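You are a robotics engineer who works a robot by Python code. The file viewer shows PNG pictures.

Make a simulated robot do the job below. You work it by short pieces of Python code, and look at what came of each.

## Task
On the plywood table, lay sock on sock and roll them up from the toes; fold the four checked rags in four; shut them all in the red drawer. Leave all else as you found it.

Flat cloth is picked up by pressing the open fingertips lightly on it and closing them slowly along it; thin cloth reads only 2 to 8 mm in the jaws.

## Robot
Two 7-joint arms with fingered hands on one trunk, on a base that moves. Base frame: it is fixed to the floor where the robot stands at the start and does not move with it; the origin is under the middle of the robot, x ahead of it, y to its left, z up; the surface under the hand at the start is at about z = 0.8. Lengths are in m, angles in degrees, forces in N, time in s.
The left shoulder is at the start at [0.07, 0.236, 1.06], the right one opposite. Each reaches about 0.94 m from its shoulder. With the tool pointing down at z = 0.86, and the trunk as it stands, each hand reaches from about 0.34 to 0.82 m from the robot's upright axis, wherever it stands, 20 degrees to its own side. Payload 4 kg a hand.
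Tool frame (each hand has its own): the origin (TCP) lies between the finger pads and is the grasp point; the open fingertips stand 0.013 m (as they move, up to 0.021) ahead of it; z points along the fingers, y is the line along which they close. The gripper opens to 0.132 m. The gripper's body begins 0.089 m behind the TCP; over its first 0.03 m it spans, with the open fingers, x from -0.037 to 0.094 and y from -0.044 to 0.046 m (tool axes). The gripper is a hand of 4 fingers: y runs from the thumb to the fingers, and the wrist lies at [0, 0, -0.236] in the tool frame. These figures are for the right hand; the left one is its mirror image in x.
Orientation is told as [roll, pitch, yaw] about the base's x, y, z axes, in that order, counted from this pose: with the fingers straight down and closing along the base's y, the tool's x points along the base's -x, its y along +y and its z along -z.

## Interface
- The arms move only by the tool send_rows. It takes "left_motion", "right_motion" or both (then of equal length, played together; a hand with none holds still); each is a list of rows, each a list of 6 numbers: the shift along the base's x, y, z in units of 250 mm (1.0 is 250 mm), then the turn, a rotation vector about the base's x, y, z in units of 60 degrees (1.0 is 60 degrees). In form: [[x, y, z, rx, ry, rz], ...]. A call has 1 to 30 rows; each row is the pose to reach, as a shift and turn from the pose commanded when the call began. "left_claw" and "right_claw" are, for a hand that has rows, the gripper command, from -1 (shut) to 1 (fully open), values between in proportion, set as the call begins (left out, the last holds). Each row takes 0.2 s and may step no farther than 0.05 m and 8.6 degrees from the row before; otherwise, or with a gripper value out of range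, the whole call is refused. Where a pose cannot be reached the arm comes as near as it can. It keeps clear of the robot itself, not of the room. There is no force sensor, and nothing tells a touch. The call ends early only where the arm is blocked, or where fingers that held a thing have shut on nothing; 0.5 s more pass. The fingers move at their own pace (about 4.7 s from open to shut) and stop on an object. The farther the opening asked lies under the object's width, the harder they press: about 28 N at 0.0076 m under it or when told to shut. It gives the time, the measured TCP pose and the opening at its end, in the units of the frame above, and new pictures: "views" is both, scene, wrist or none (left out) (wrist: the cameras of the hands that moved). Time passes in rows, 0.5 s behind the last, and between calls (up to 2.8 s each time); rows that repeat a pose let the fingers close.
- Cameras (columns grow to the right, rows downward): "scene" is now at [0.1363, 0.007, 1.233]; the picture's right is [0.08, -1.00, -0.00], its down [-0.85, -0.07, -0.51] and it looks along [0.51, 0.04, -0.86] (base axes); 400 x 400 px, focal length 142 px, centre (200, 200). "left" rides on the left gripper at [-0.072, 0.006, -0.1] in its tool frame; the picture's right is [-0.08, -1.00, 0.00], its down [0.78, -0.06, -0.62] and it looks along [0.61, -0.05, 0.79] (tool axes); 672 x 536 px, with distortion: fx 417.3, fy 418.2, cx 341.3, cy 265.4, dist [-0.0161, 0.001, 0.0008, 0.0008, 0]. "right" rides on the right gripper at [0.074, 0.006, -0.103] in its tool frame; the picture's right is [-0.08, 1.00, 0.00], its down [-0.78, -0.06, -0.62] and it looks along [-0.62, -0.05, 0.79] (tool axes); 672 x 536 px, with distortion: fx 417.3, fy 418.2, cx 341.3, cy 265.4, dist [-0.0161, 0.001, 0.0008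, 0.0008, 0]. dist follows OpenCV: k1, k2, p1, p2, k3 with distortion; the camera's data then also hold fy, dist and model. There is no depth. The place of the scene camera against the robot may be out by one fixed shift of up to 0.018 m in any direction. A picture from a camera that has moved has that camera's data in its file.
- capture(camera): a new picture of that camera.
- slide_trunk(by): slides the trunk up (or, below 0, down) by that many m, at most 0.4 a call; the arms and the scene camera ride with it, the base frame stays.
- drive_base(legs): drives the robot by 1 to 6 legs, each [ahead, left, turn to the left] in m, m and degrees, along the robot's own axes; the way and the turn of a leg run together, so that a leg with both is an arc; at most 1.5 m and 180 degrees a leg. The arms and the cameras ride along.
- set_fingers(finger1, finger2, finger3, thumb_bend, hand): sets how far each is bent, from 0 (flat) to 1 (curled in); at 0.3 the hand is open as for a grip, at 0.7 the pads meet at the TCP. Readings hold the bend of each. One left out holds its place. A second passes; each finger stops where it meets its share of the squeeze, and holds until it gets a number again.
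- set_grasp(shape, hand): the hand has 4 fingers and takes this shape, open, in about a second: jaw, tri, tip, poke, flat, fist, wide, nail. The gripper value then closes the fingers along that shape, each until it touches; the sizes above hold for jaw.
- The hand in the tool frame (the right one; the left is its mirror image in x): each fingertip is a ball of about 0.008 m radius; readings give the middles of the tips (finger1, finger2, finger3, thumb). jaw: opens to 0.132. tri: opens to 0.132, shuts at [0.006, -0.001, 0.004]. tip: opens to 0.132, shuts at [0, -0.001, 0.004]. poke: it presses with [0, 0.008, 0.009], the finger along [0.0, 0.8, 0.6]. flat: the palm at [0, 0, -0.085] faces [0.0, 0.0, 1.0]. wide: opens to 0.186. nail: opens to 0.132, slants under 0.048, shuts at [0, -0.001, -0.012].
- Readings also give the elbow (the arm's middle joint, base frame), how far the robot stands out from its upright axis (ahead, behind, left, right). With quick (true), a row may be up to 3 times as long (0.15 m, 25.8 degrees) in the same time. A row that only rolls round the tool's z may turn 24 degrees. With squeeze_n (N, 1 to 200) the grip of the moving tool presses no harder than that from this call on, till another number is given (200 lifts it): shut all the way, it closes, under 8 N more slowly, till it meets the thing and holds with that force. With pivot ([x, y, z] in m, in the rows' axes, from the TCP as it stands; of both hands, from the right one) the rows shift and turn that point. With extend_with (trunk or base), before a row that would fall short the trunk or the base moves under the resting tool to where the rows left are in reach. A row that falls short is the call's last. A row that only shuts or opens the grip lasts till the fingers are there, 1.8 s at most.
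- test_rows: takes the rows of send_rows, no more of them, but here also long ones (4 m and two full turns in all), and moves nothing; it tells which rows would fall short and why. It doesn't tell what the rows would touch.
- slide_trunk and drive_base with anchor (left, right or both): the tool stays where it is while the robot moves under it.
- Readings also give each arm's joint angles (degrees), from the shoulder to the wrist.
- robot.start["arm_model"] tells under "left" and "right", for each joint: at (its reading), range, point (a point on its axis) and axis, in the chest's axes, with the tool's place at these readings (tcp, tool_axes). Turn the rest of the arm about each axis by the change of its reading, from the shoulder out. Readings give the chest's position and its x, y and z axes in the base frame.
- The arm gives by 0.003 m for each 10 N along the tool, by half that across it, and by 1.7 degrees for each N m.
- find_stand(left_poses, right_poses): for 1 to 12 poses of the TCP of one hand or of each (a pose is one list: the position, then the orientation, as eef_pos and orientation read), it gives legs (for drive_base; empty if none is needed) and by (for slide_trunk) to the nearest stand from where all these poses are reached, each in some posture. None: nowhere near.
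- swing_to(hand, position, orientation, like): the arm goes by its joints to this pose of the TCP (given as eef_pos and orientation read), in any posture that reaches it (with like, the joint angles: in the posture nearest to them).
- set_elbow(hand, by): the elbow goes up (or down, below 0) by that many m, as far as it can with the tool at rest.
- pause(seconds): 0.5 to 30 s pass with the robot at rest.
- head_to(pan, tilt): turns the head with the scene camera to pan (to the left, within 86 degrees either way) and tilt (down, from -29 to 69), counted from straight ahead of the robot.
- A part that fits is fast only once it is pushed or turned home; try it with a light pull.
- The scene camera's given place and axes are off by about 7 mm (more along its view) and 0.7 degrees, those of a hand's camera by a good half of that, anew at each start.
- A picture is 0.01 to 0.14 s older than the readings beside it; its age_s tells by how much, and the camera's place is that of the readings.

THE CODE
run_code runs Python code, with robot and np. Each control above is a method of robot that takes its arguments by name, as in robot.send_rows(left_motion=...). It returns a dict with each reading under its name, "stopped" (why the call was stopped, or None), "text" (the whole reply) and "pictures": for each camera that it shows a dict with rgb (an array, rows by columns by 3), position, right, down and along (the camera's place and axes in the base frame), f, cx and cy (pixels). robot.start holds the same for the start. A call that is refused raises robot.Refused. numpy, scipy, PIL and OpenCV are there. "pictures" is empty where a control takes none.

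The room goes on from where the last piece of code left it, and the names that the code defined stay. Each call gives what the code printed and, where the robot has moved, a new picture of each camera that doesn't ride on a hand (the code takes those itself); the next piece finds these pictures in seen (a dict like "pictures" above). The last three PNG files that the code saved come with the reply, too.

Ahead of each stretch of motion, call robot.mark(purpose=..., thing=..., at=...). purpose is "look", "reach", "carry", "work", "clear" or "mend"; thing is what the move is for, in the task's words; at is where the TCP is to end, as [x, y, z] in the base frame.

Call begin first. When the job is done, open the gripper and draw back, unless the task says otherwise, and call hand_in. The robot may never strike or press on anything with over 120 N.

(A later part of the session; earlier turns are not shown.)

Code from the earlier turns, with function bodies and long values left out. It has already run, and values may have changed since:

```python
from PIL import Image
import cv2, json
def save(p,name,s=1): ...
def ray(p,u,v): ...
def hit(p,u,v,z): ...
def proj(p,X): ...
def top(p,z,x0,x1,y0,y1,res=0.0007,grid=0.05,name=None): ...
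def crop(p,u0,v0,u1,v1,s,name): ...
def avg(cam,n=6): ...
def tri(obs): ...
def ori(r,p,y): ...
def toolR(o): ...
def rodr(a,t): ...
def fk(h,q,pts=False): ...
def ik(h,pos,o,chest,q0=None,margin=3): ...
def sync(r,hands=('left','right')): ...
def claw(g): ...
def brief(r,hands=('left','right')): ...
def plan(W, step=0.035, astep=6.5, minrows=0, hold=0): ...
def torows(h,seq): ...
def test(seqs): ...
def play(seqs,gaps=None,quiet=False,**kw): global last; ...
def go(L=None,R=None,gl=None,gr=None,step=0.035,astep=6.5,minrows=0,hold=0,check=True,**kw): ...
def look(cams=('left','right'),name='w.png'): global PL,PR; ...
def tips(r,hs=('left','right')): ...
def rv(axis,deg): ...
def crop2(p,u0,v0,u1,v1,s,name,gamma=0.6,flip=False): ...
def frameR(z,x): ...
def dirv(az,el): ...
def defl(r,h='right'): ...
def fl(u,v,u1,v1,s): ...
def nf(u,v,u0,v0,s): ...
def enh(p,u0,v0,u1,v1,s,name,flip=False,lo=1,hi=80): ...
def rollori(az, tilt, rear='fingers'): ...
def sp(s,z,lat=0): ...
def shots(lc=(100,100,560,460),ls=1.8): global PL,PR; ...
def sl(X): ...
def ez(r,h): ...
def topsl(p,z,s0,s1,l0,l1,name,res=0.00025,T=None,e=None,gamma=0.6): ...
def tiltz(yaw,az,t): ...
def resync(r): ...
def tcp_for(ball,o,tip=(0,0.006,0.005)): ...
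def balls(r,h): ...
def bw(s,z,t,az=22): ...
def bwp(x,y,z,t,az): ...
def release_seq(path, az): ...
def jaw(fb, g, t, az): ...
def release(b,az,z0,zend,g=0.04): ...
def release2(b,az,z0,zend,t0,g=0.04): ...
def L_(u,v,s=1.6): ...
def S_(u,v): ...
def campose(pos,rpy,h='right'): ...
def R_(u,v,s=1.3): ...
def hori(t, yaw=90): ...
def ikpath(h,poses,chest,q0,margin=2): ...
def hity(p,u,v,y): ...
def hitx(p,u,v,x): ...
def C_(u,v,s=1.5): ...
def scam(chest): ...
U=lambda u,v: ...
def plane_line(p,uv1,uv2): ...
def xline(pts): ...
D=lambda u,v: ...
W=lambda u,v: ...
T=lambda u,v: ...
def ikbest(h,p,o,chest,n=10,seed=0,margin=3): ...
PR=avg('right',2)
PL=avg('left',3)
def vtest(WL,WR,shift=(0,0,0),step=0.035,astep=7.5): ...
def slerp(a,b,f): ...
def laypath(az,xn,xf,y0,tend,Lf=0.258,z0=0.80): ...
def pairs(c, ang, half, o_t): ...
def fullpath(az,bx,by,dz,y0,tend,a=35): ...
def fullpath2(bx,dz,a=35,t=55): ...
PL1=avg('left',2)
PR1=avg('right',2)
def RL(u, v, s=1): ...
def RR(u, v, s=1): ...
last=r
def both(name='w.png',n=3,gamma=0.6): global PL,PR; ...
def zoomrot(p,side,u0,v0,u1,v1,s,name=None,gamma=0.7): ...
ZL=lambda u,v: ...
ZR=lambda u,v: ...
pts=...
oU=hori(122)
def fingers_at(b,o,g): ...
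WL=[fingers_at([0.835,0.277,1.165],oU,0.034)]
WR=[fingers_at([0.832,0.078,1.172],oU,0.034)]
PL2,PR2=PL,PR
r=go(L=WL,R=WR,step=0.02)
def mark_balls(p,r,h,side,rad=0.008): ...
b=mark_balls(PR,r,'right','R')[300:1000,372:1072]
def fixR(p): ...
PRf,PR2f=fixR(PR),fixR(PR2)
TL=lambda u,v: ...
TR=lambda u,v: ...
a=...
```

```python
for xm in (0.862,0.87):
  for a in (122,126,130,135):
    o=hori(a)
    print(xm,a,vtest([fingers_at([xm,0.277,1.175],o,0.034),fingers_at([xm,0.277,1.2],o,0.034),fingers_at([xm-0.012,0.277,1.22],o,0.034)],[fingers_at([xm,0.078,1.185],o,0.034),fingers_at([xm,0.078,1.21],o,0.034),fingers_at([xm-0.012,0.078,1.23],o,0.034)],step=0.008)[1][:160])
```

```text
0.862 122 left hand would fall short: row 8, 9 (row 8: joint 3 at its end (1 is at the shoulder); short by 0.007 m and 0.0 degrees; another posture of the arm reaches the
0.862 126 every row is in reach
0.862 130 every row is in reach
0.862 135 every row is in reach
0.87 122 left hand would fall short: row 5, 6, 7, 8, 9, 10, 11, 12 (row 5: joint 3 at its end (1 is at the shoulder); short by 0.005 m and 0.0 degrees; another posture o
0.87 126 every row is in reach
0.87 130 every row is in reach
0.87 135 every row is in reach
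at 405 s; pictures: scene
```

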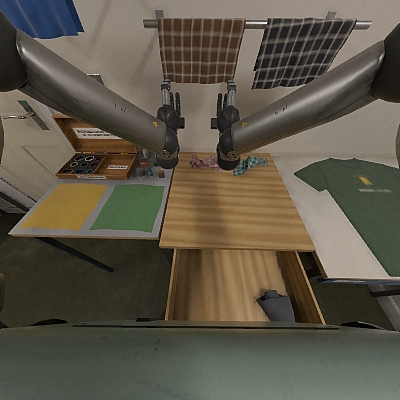

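```python
oU=hori(130); PL3,PR3f=PL,PRf
r=go(L=[fingers_at([0.862,0.277,1.180],oU,0.034)],R=[fingers_at([0.858,0.078,1.188],oU,0.034)],step=0.012)
both(); PRf=fixR(PR)
a=zoomrot(PL,'L',60,200,360,480,2.4,gamma=0.6); b=zoomrot(PR,'R',176,200,476,480,2.4,gamma=0.6)
Image.fromarray(np.hstack([a,b])).save('t.png')
YL=lambda u,v:RL(60+(u+.5)/2.4-.5,200+(v+.5)/2.4-.5)
YR=lambda u,v:RR(176+(u-720+.5)/2.4-.5,200+(v+.5)/2.4-.5)
```

```text
left [0.8405 0.2771 1.1971] [-129.8, -0.2, 90.0] err [-1.6  0.1  1.2] gap 0.0338 q [117.7, 3.2, -146.1, 87.9, -56.4, -101.4, 22.8]
right [0.836  0.0779 1.2055] [-129.9, -0.2, 89.8] err [-2.1 -0.1  1.6] gap 0.0346 q [119.6, 1.5, -145.7, 89.1, -44.8, -99.9, 10.8]
at 406 s; pictures: scene, w.png, t.png
```

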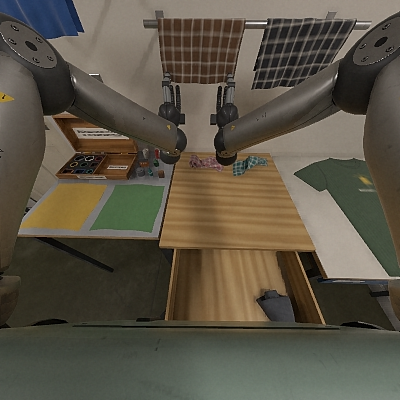

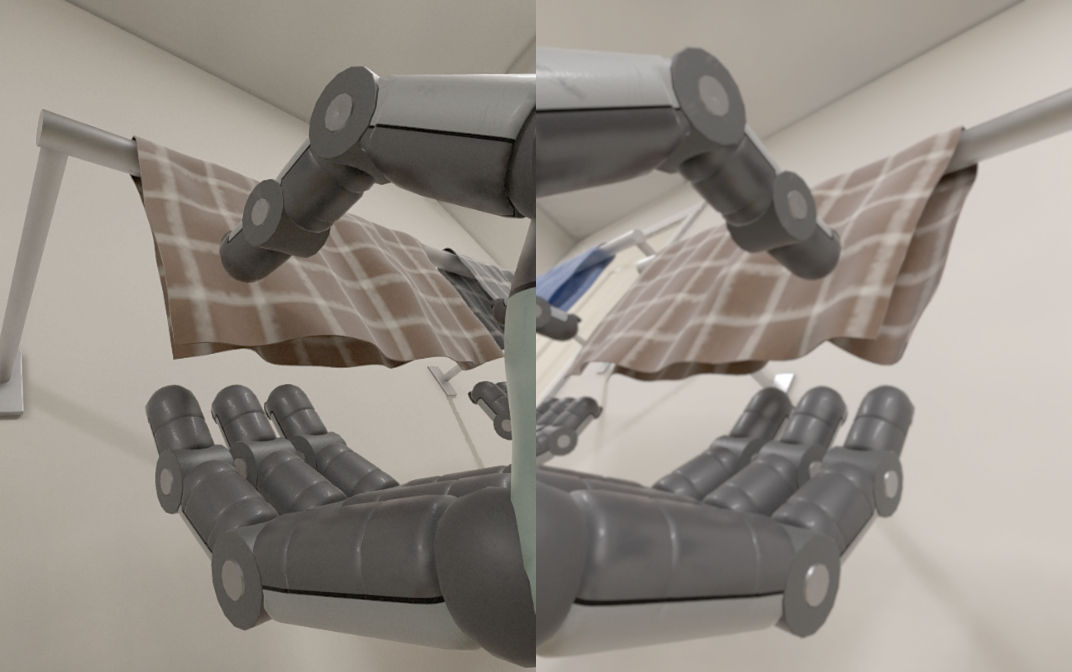

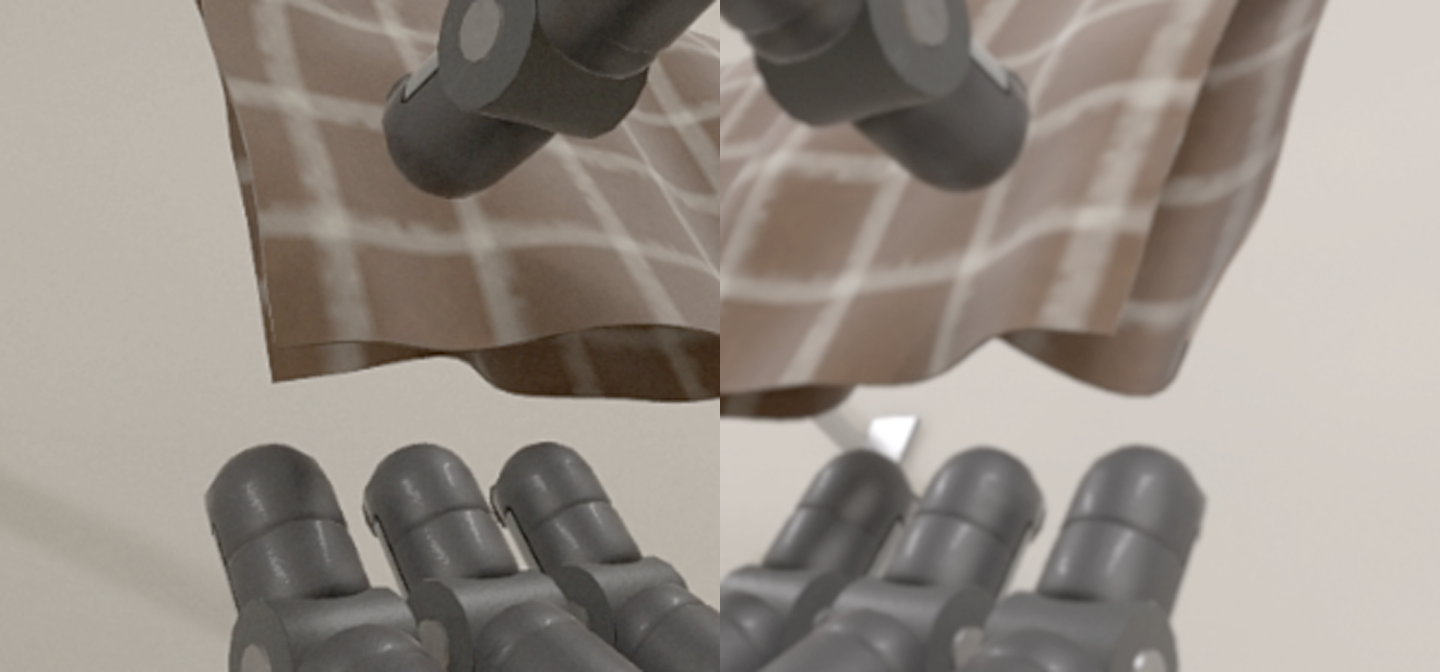

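```python
print('L corner',tri([(PL,*YL(270,349)),(PL3,*TL(281,389)),(PL2,*ZL(73,549))]))
print('L corner 3-4',tri([(PL,*YL(270,349)),(PL3,*TL(281,389))]))
print('L back',tri([(PL,*YL(272,381)),(PL3,*TL(289,400)),(PL2,*ZL(104,567))]))
print('L x1',tri([(PL,*YL(337,228)),(PL3,*TL(327,295)),(PL2,*ZL(141,453))]))
print('L x2',tri([(PL,*YL(480,238)),(PL3,*TL(449,305)),(PL2,*ZL(288,466))]))
print('R corner',tri([(PRf,*YR(1114,334)),(PR3f,*TR(1079,380)),(PR2f,*ZR(842,535))]))
print('R corner 3-4',tri([(PRf,*YR(1114,334)),(PR3f,*TR(1079,380))]))
print('R x1',tri([(PRf,*YR(1105,215)),(PR3f,*TR(1057,283)),(PR2f,*ZR(818,447))]))
print('R x2',tri([(PRf,*YR(968,265)),(PR3f,*TR(948,326)),(PR2f,*ZR(712,481))]))
print('R back',tri([(PRf,*YR(1180,372)),(PR3f,*TR(1122,395)),(PR2f,*ZR(880,555))]))
print(balls(r,'left'),balls(r,'right'))
ps=avg('scene',8); crop2(ps,150,60,250,130,10,'s.png',gamma=0.6)
```

```text
L corner (array([0.8626, 0.29  , 1.207 ]), [array([-2.7,  1.5]), array([ 1.2, -0.2]), array([ 0.8, -0.7])])
L corner 3-4 (array([0.8586, 0.2923, 1.2044]), [array([-1. ,  1.6]), array([ 0.9, -1.3])])
L back (array([0.8813, 0.2798, 1.2158]), [array([-2.6,  0.9]), array([1.2, 0.4]), array([ 0.8, -0.8])])
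L x1 (array([0.8539, 0.2803, 1.2233]), [array([-1.4, -1.5]), array([0. , 3.2]), array([ 0.8, -1.4])])
L x2 (array([0.8544, 0.2521, 1.2258]), [array([-2.5,  0.5]), array([1.1, 0.9]), array([ 0.8, -0.9])])
R corner (array([0.8485, 0.0628, 1.2116]), [array([4.4, 1.7]), array([0.6, 2. ]), array([-2.9, -2.1])])
R corner 3-4 (array([0.8434, 0.0592, 1.2085]), [array([0.5, 0.7]), array([-0.5, -0.6])])
R x1 (array([0.8439, 0.068 , 1.2304]), [array([3.4, 3. ]), array([2.3, 0.8]), array([-3.7, -2.2])])
R x2 (array([0.8462, 0.0918, 1.2269]), [array([3.2, 2.8]), array([-0.9, -1.5]), array([-1.5, -0.5])])
R back (array([0.8646, 0.0616, 1.2178]), [array([4.4, 1.7]), array([1.2, 2.1]), array([-3.4, -2.3])])
[[0.8604 0.2998 1.1807]
 [0.8612 0.2764 1.181 ]
 [0.8606 0.2547 1.1808]
 [0.8259 0.2772 1.2202]] [[0.856  0.0547 1.1899]
 [0.8552 0.078  1.19  ]
 [0.856  0.101  1.1895]
 [0.8219 0.0784 1.2285]]
at 406 s; pictures: s.png
```

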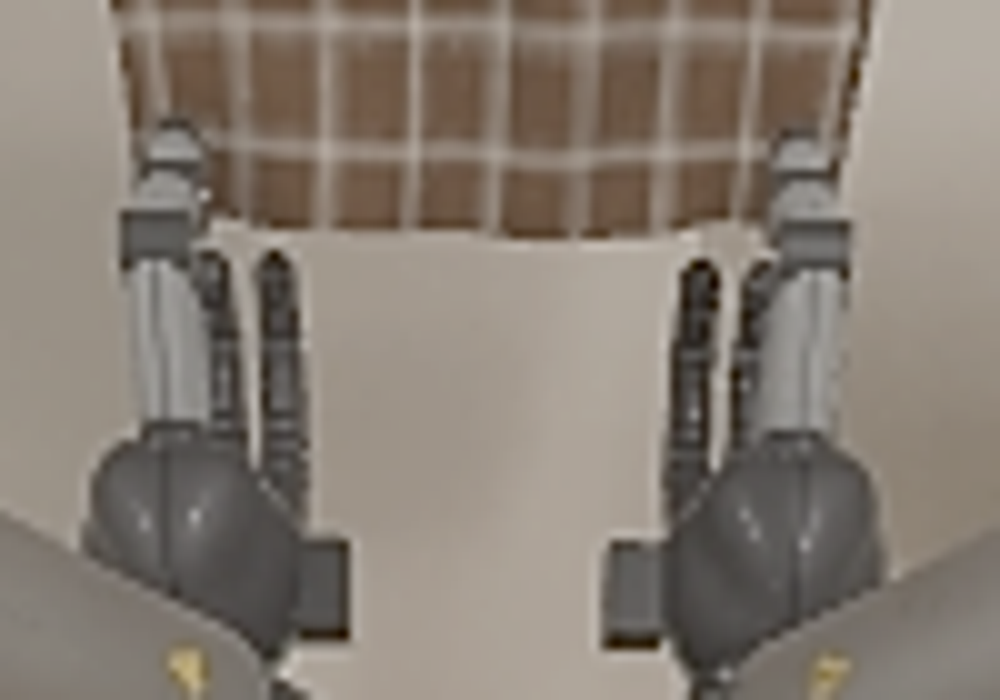

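```python
WL=[fingers_at([x,0.277,z],oU,0.034) for x,z in [(0.868,1.19),(0.867,1.200),(0.859,1.208),(0.851,1.214)]]
WR=[fingers_at([x,0.076,z],oU,0.034) for x,z in [(0.862,1.196),(0.861,1.205),(0.852,1.213),(0.843,1.219)]]
r=go(L=WL,R=WR,step=0.006)
both()
a=zoomrot(PL,'L',60,200,360,480,2.4,gamma=0.6); b=zoomrot(PR,'R',176,200,476,480,2.4,gamma=0.6)
Image.fromarray(np.hstack([a,b])).save('t.png')
```

```text
left [0.8302 0.277  1.231 ] [-130.1, -0.2, 90.0] err [-0.9  0.   1.1] gap 0.0338 q [121.1, 5.1, -142.6, 90.6, -63.3, -100.9, 26.0]
right [0.8217 0.076  1.2359] [-129.7, -0.2, 89.8] err [-1.4  0.   1. ] gap 0.0346 q [124.0, 4.1, -143.1, 94.0, -46.3, -99.4, 9.5]
at 408 s; pictures: scene, w.png, t.png
```

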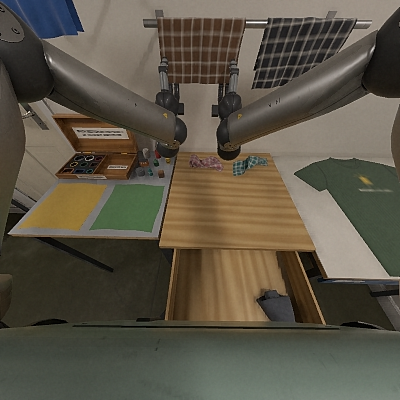

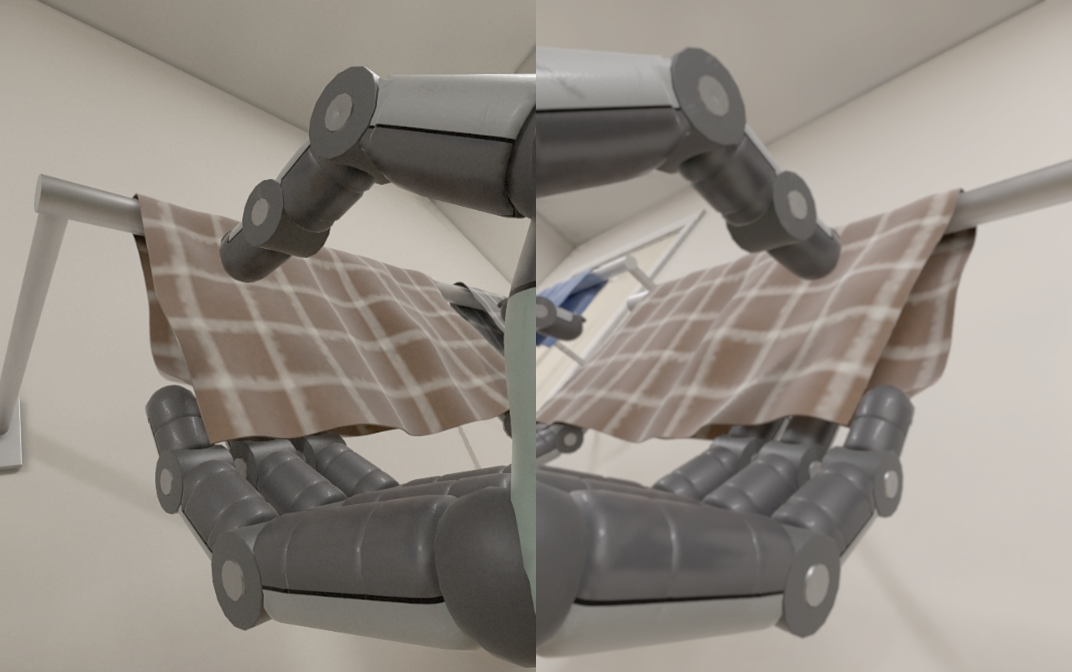

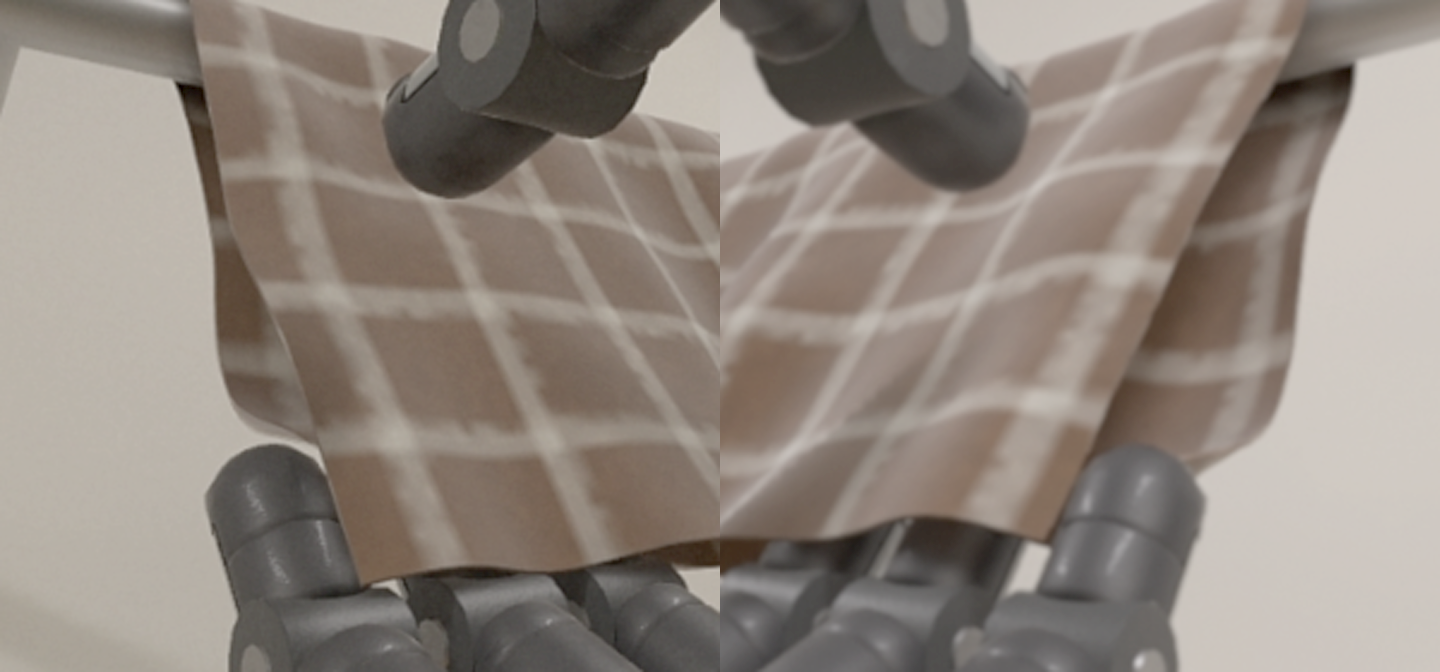

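```python
oU=hori(128)
WL=[fingers_at([0.826,0.277,1.219],oU,0.034)]
WR=[fingers_at([0.818,0.076,1.227],oU,0.034)]
r=go(L=WL,R=WR,step=0.007)
both()
a=zoomrot(PL,'L',60,200,360,480,2.4,gamma=0.6); b=zoomrot(PR,'R',176,200,476,480,2.4,gamma=0.6)
Image.fromarray(np.hstack([a,b])).save('t.png')
```

```text
left [0.8061 0.2771 1.2373] [-128.3, -0.2, 89.9] err [-0.6  0.1  1.7] gap 0.0338 q [122.3, 10.3, -137.0, 98.0, -65.0, -103.0, 21.6]
right [0.7983 0.0755 1.2448] [-128.0, 0.0, 89.9] err [-0.4 -0.5  1.2] gap 0.0346 q [125.1, 8.6, -137.6, 100.3, -51.3, -100.9, 8.3]
at 411 s; pictures: scene, w.png, t.png
```

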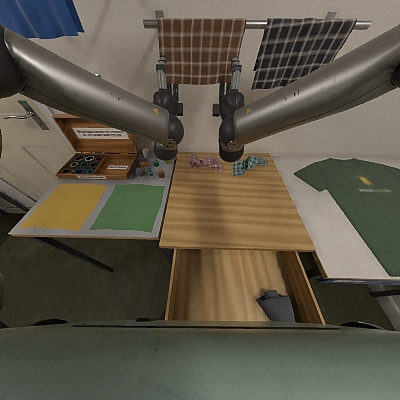

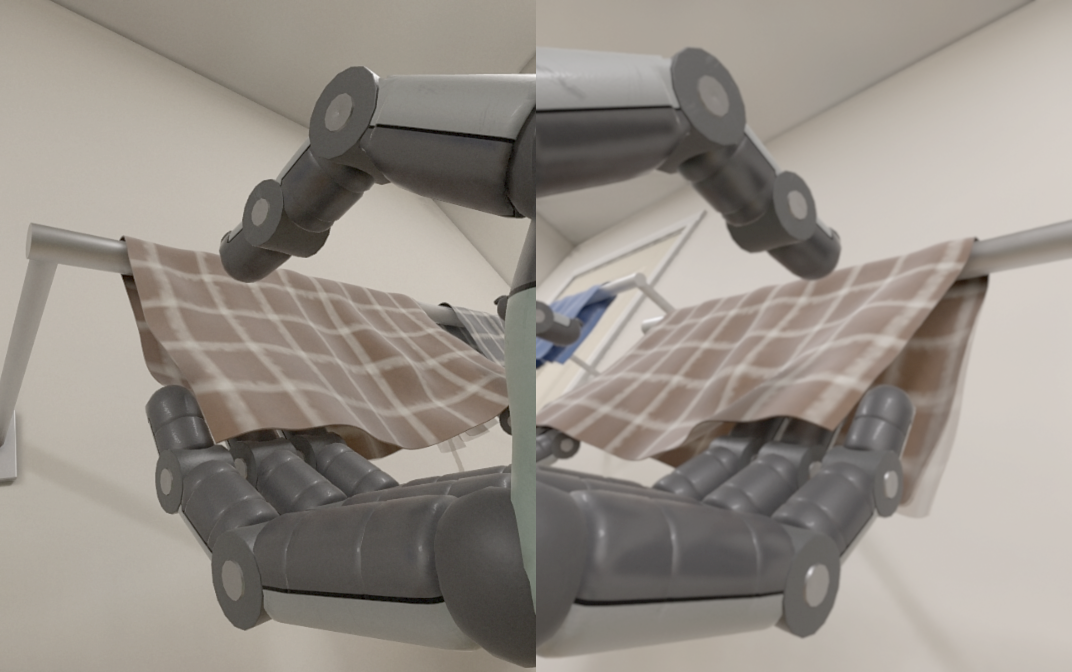

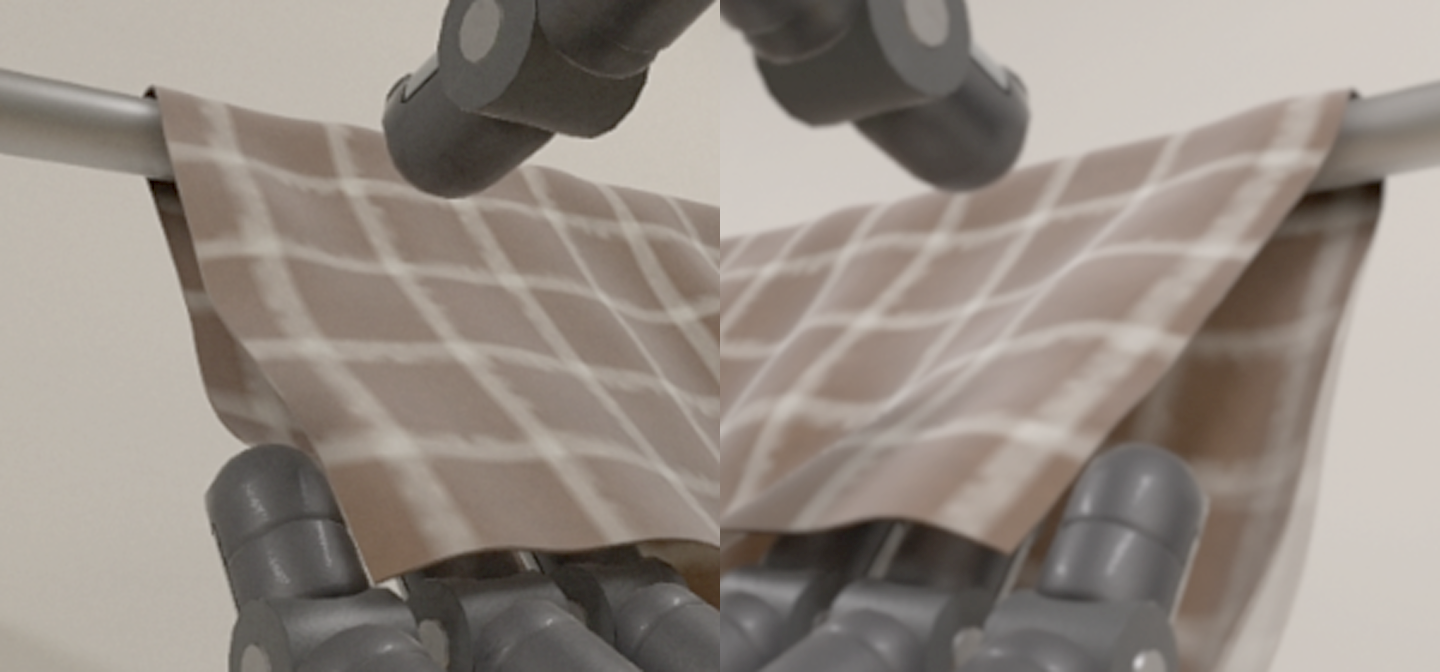

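```python
both()
a=zoomrot(PL,'L',60,220,420,560,2.8,'t.png',gamma=0.55)
ps=avg('scene',8); crop2(ps,140,10,260,130,8,'s.png',gamma=0.6)
```

```text
at 411 s; pictures: w.png, t.png, s.png
```

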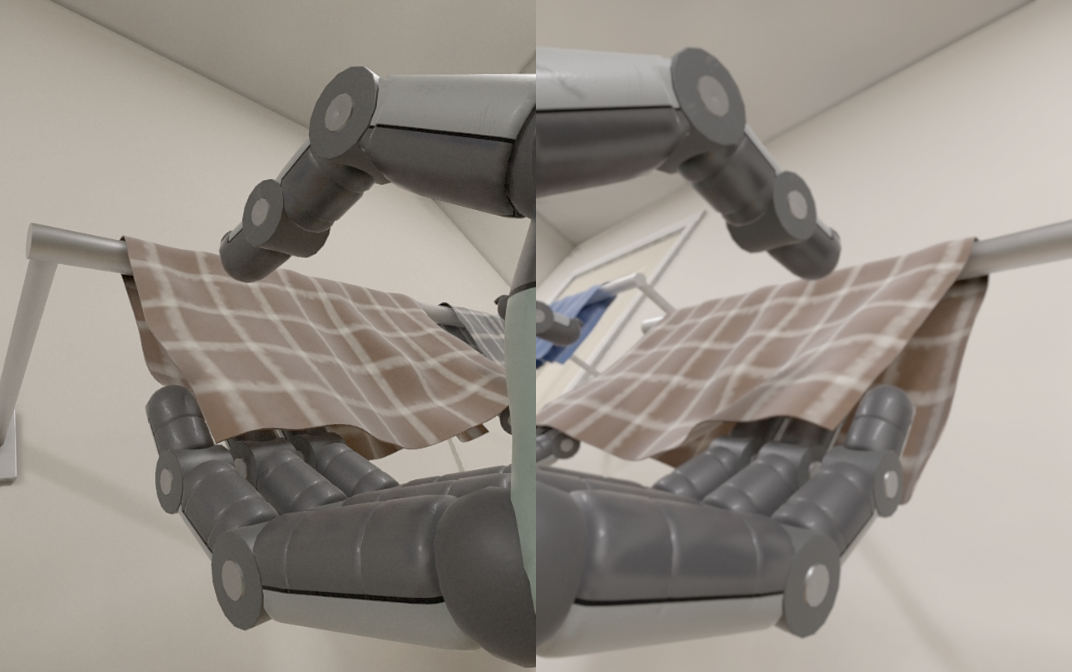

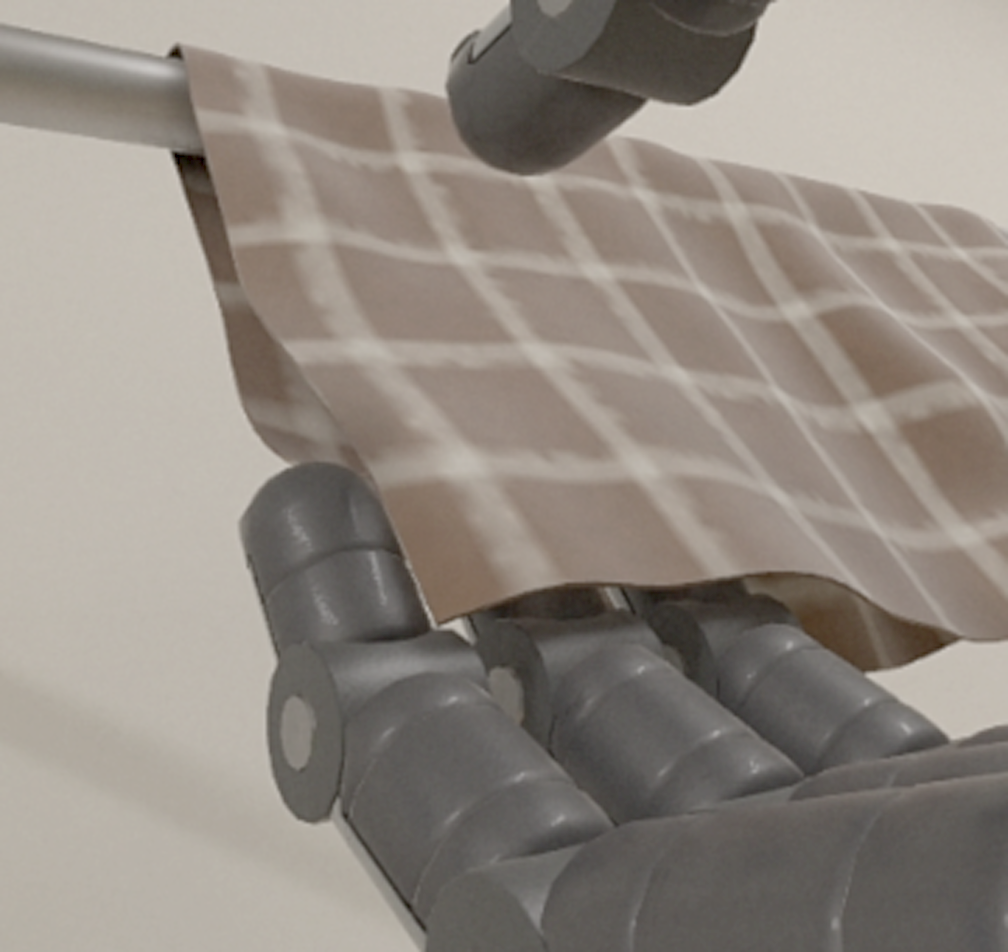

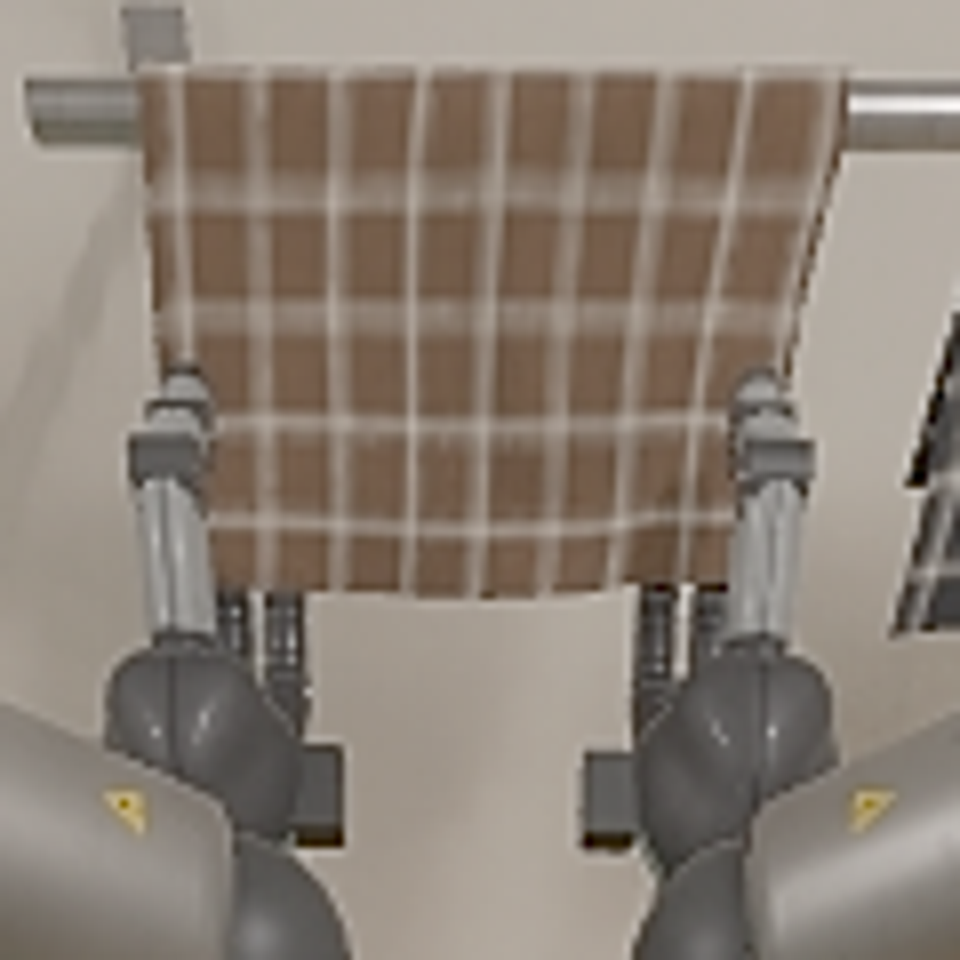

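```python
robot.mark(purpose='work',thing='brown checked rag: pinch the front corners',at=[0.785,0.076,1.245])
oU=hori(124)
n=8; gs=[0.034,0.029,0.023,0.017,0.012,0.006,0.002,0.002]
seqL=[];seqR=[]
for k in range(n):
    f=(k+1)/n; o=hori(128-4*f)
    seqL.append(fingers_at([0.826-0.036*f,0.277,1.219+0.012*f+0.003*f*f],o,0.034))
    seqR.append(fingers_at([0.818-0.034*f,0.076,1.227+0.014*f+0.005*f*f],o,gs[k]))
r=play({'left':seqL,'right':seqR},{'right':0.0},squeeze_n=8)
tips(r,['right'])
both()
a=zoomrot(PL,'L',60,220,360,520,2.4,gamma=0.6); b=zoomrot(PR,'R',176,220,476,520,2.4,gamma=0.6)
Image.fromarray(np.hstack([a,b])).save('t.png')
```

```text
left [0.7713 0.2772 1.2532] [-124.2, -0.1, 90.0] err [-0.6  0.2  1.3] gap 0.0338 q [124.4, 17.8, -128.7, 108.7, -67.1, -101.9, 13.8]
right [0.774  0.0753 1.2518] [-124.1, 0.0, 89.8] err [-0.8 -0.7  1.1] gap 0.0 q [126.5, 14.2, -131.5, 108.0, -53.0, -99.6, 3.0]
   right bend [0.73, 0.68, 0.73, 0.7] tips [[0.5, 4.9], [9.4, 6.6], [0.1, 6.3], [-6.6, 5.0]]
at 414 s; pictures: scene, w.png, t.png
```

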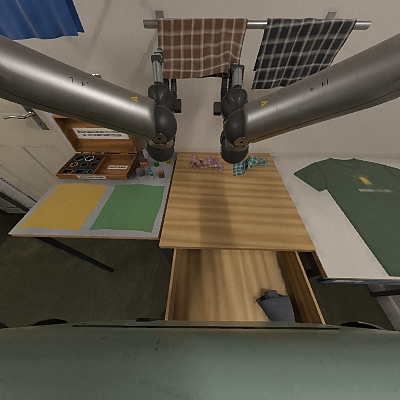

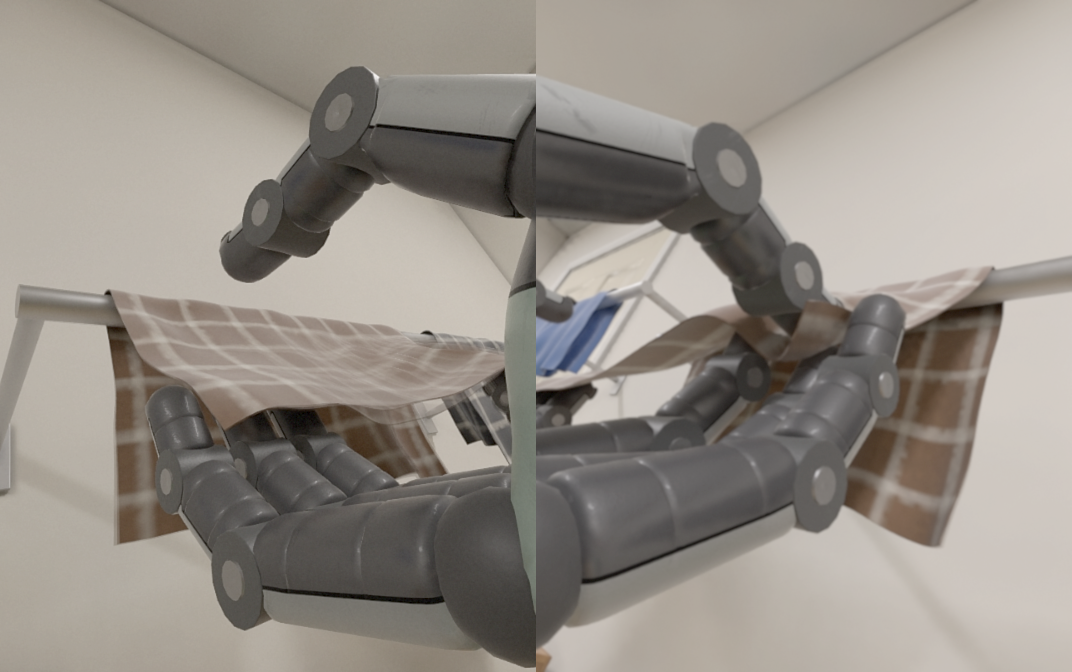

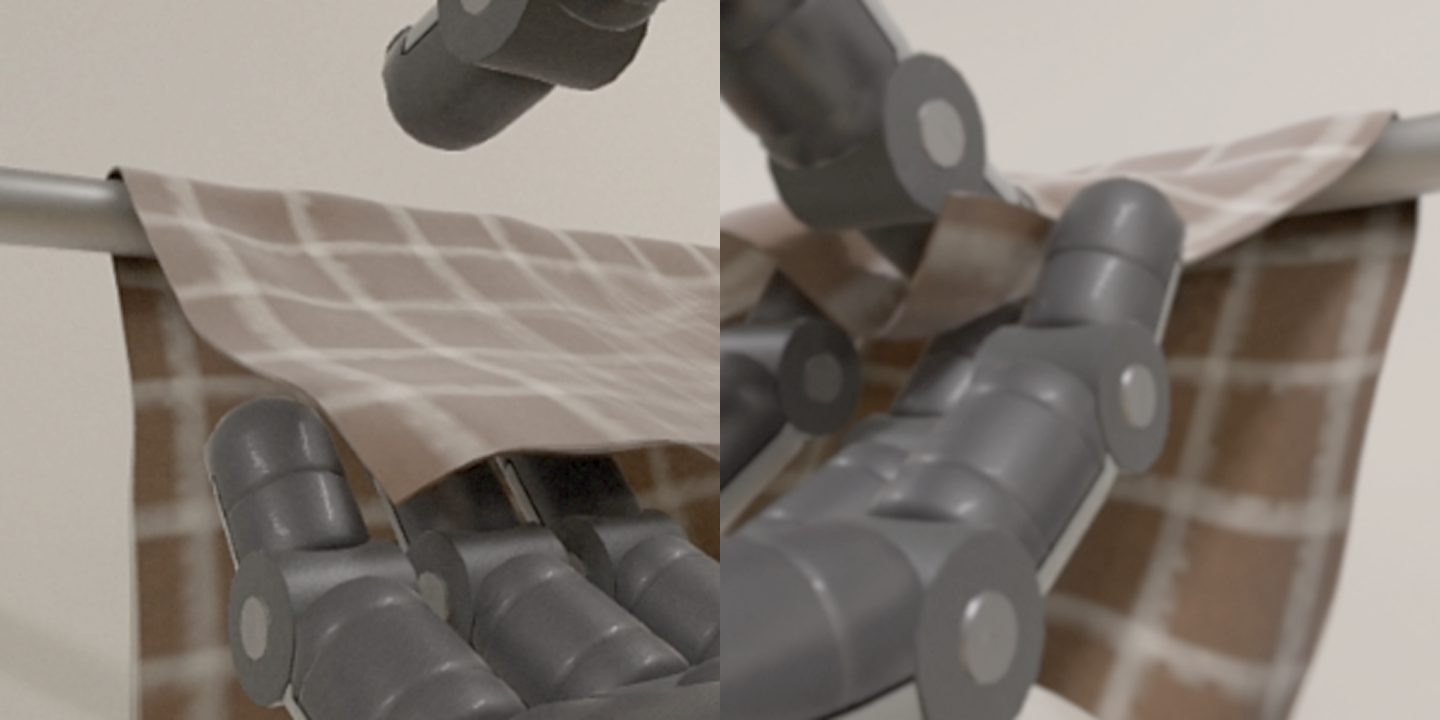

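```python
seqL=[fingers_at([0.790,0.277,1.234+0.006*(k+1)/n],hori(124),gs[k]) for k in range(n)]
r=play({'left':seqL},{'left':0.0},squeeze_n=8)
tips(r,['left'])
both()
a=zoomrot(PL,'L',60,220,360,520,2.4,gamma=0.6); b=zoomrot(PR,'R',176,220,476,520,2.4,gamma=0.6)
Image.fromarray(np.hstack([a,b])).save('t.png')
print(vtest([([0.70,0.274,1.27],hori(105)),([0.60,0.274,1.27],hori(85))],[([0.70,0.078,1.276],hori(105)),([0.60,0.078,1.276],hori(85))]))
```

```text
left [0.7799 0.2775 1.2451] [-124.3, -0.1, 90.0] err [-0.9  0.5  0.4] gap 0.0 q [124.0, 16.2, -130.7, 106.7, -66.8, -101.8, 15.8]
   left bend [0.73, 0.67, 0.74, 0.7] tips [[-0.1, 3.4], [10.2, 7.3], [-1.0, 2.9], [-5.2, 5.2]]
(6, 'every row is in reach')
at 418 s; pictures: scene, w.png, t.png
```

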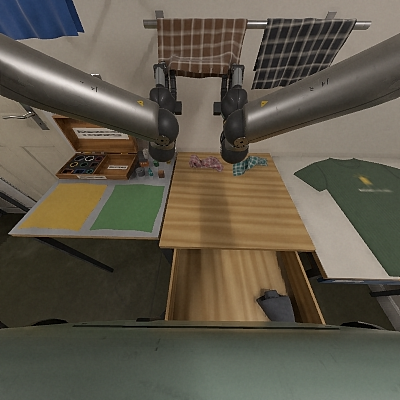

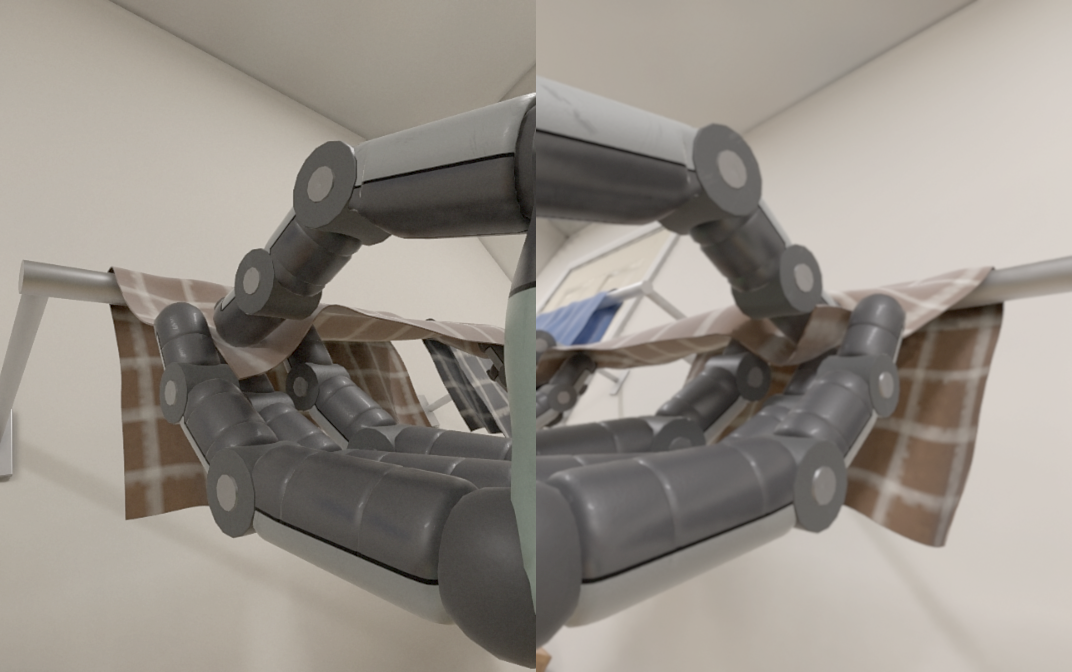

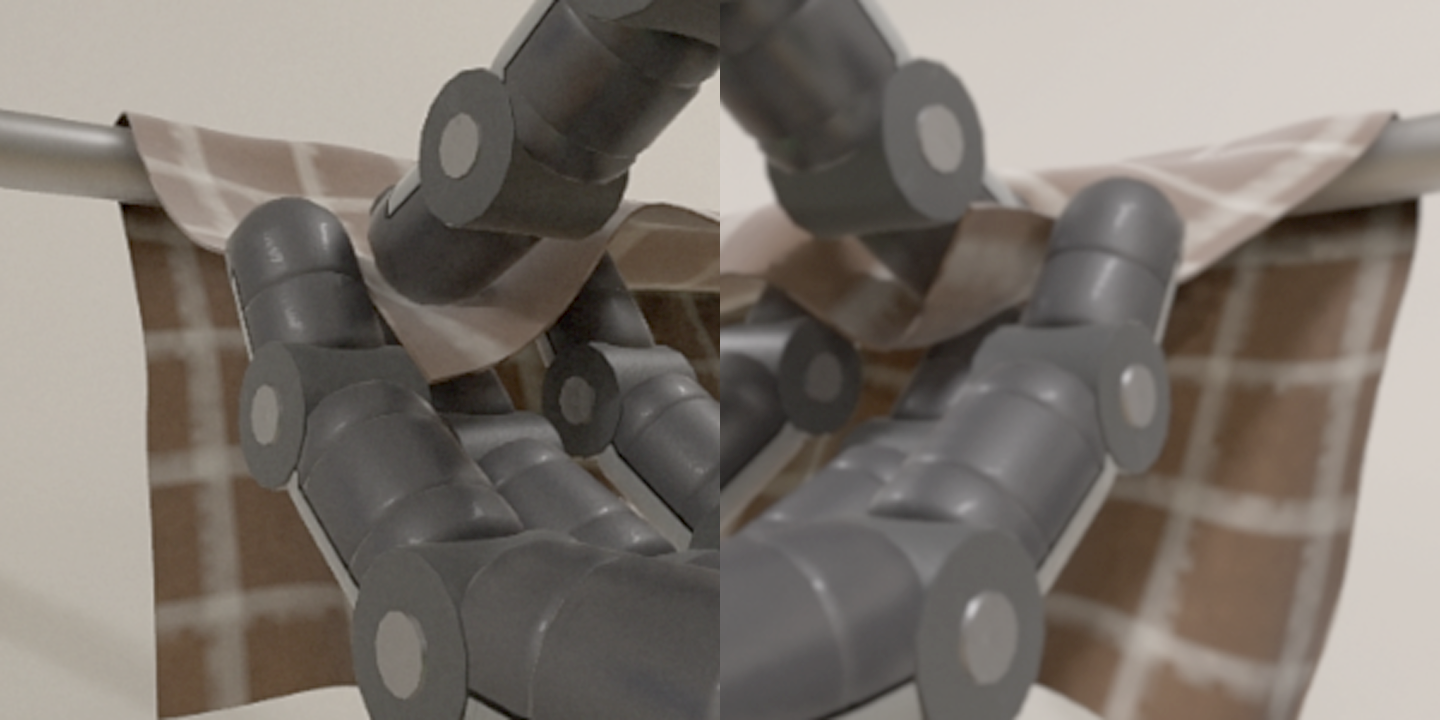

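```python
robot.mark(purpose='carry',thing='brown checked rag off the rail to the table',at=[0.42,-0.08,1.09])
r=go(L=[([0.745,0.275,1.275],hori(112)),([0.70,0.275,1.294],hori(98))],R=[([0.745,0.078,1.282],hori(112)),([0.70,0.078,1.301],hori(98))],step=0.015,astep=5)
both()
```

```text
left [0.6984 0.2749 1.2957] [-98.0, -0.1, 90.0] err [-1.6 -0.1  1.7] gap 0.0 q [63.6, 15.5, -22.7, 127.7, -75.1, -91.1, -77.8]
right [0.6997 0.078  1.3018] [-98.1, 0.2, 90.2] err [-0.3  0.   0.8] gap 0.0 q [68.3, 19.1, -32.3, 126.0, -60.9, -91.4, -82.3]
at 422 s; pictures: scene, w.png
```

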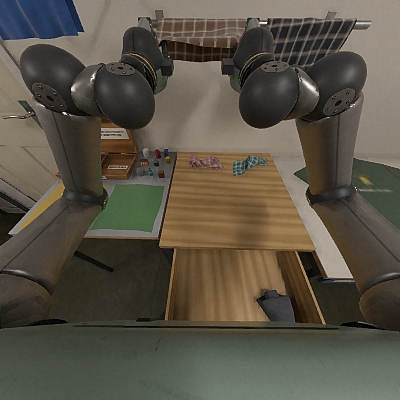

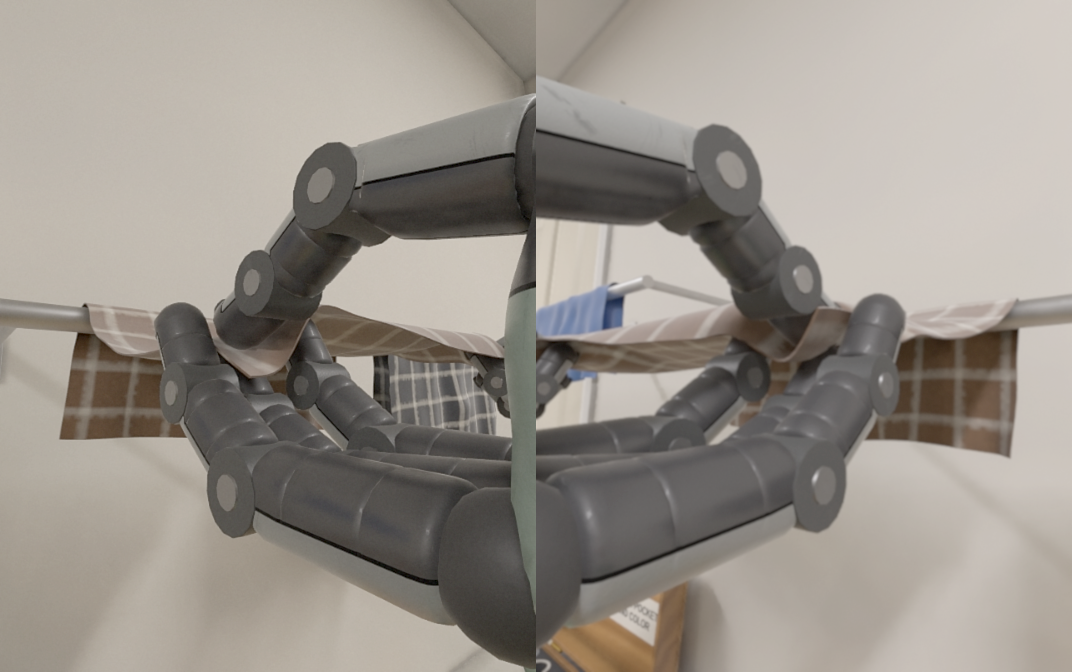

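```python
r=robot.drive_base(legs=[[-0.13,0,0],[-0.19,-0.135,0]]); last=r
resync(r); brief(r); print(r['robot x, y, heading'],r['chest position'],r['stopped'])
both()
ps=avg('scene',6); save(ps,'s.png',2.2)
```

```text
left [0.3824 0.1398 1.2951] [-98.0, -0.1, 90.1] err [-1.5  0.   1.2] gap 0.0 q [63.8, 15.7, -22.9, 127.6, -75.1, -91.0, -77.4]
right [ 0.383  -0.0572  1.3018] [-98.0, 0.1, 90.2] err [-1.5  0.   1.2] gap 0.0 q [68.1, 19.0, -32.1, 126.0, -60.8, -91.6, -82.5]
[-0.2358, 0.0281, 0.0] [-0.2341, 0.0295, 1.1544] None
at 428 s; pictures: scene, w.png, s.png
```

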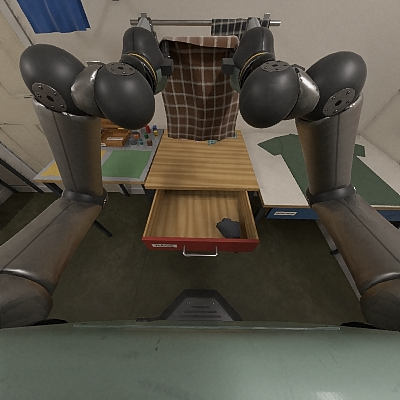

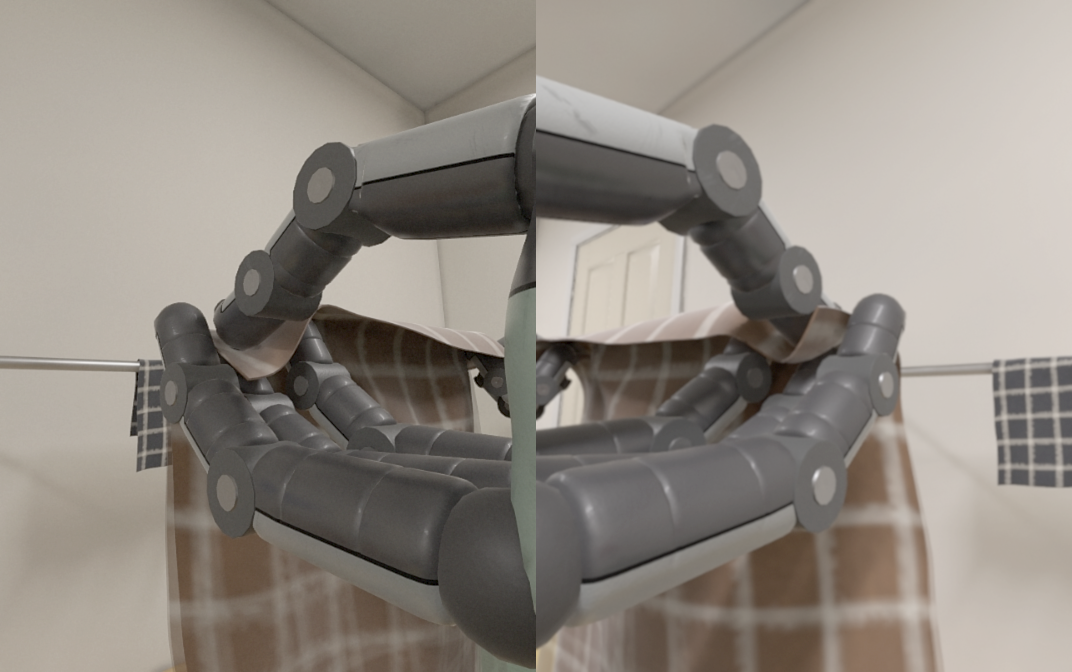

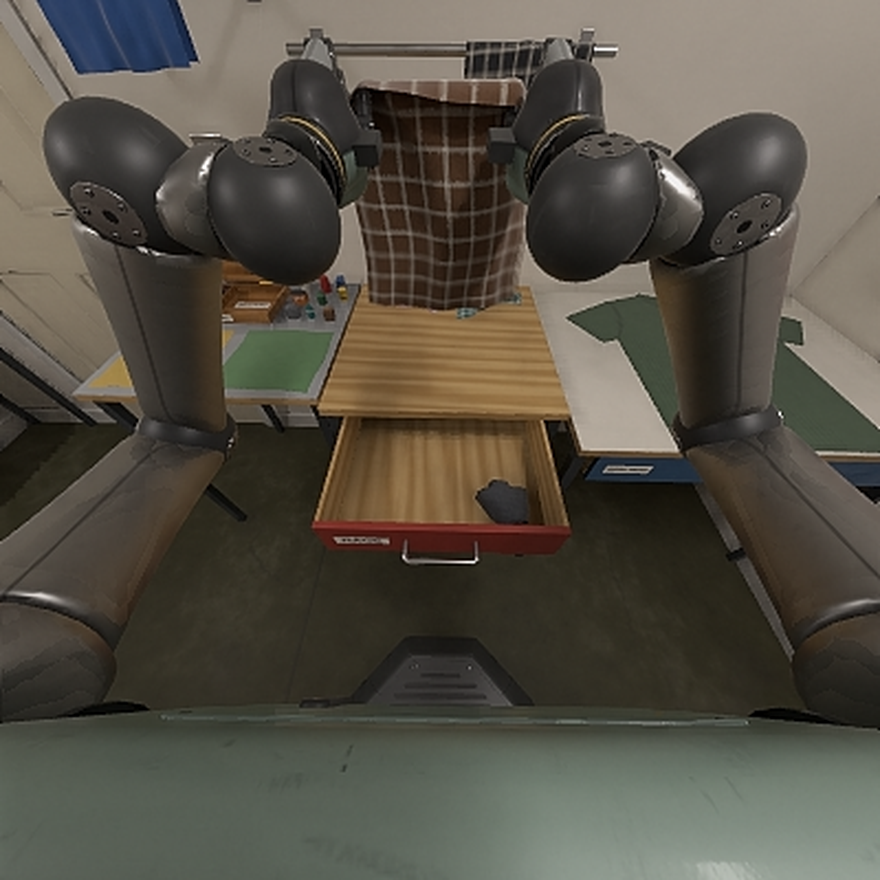

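```python
yL,yR=0.1395,-0.0575
DZ=0.006  # the right arm's told height over the left one's
def two(x,z,t,yl=None,yr=None): 
    return ([x,yL if yl is None else yl,z],hori(t)),([x,yR if yr is None else yr,z+DZ],hori(t))
def go2(pts,**kw):
    W=[two(*p) for p in pts]; return go(L=[w[0] for w in W],R=[w[1] for w in W],**kw)
W=[two(*p) for p in [(0.425,1.075,58),(0.55,0.92,55),(0.50,0.89,55),(0.43,0.82,55)]]
print(vtest([w[0] for w in W],[w[1] for w in W]))
r=go2([(0.425,1.075,58)],step=0.025,astep=5)
both()
ps=avg('scene',6); crop2(ps,130,80,270,220,7,'s.png',gamma=0.6)
```

```text
(17, 'every row is in reach')
left [0.4236 0.1394 1.0766] [-57.8, -0.2, 89.8] err [-1.4 -0.1  1.6] gap 0.0 q [39.0, -10.0, -4.4, 117.4, -51.2, -104.1, -128.8]
right [ 0.4222 -0.0575  1.0826] [-58.0, 0.2, 89.9] err [-2.8  0.   1.6] gap 0.0 q [40.9, -10.1, -8.4, 115.6, -52.4, -105.4, -123.7]
at 432 s; pictures: scene, w.png, s.png
```

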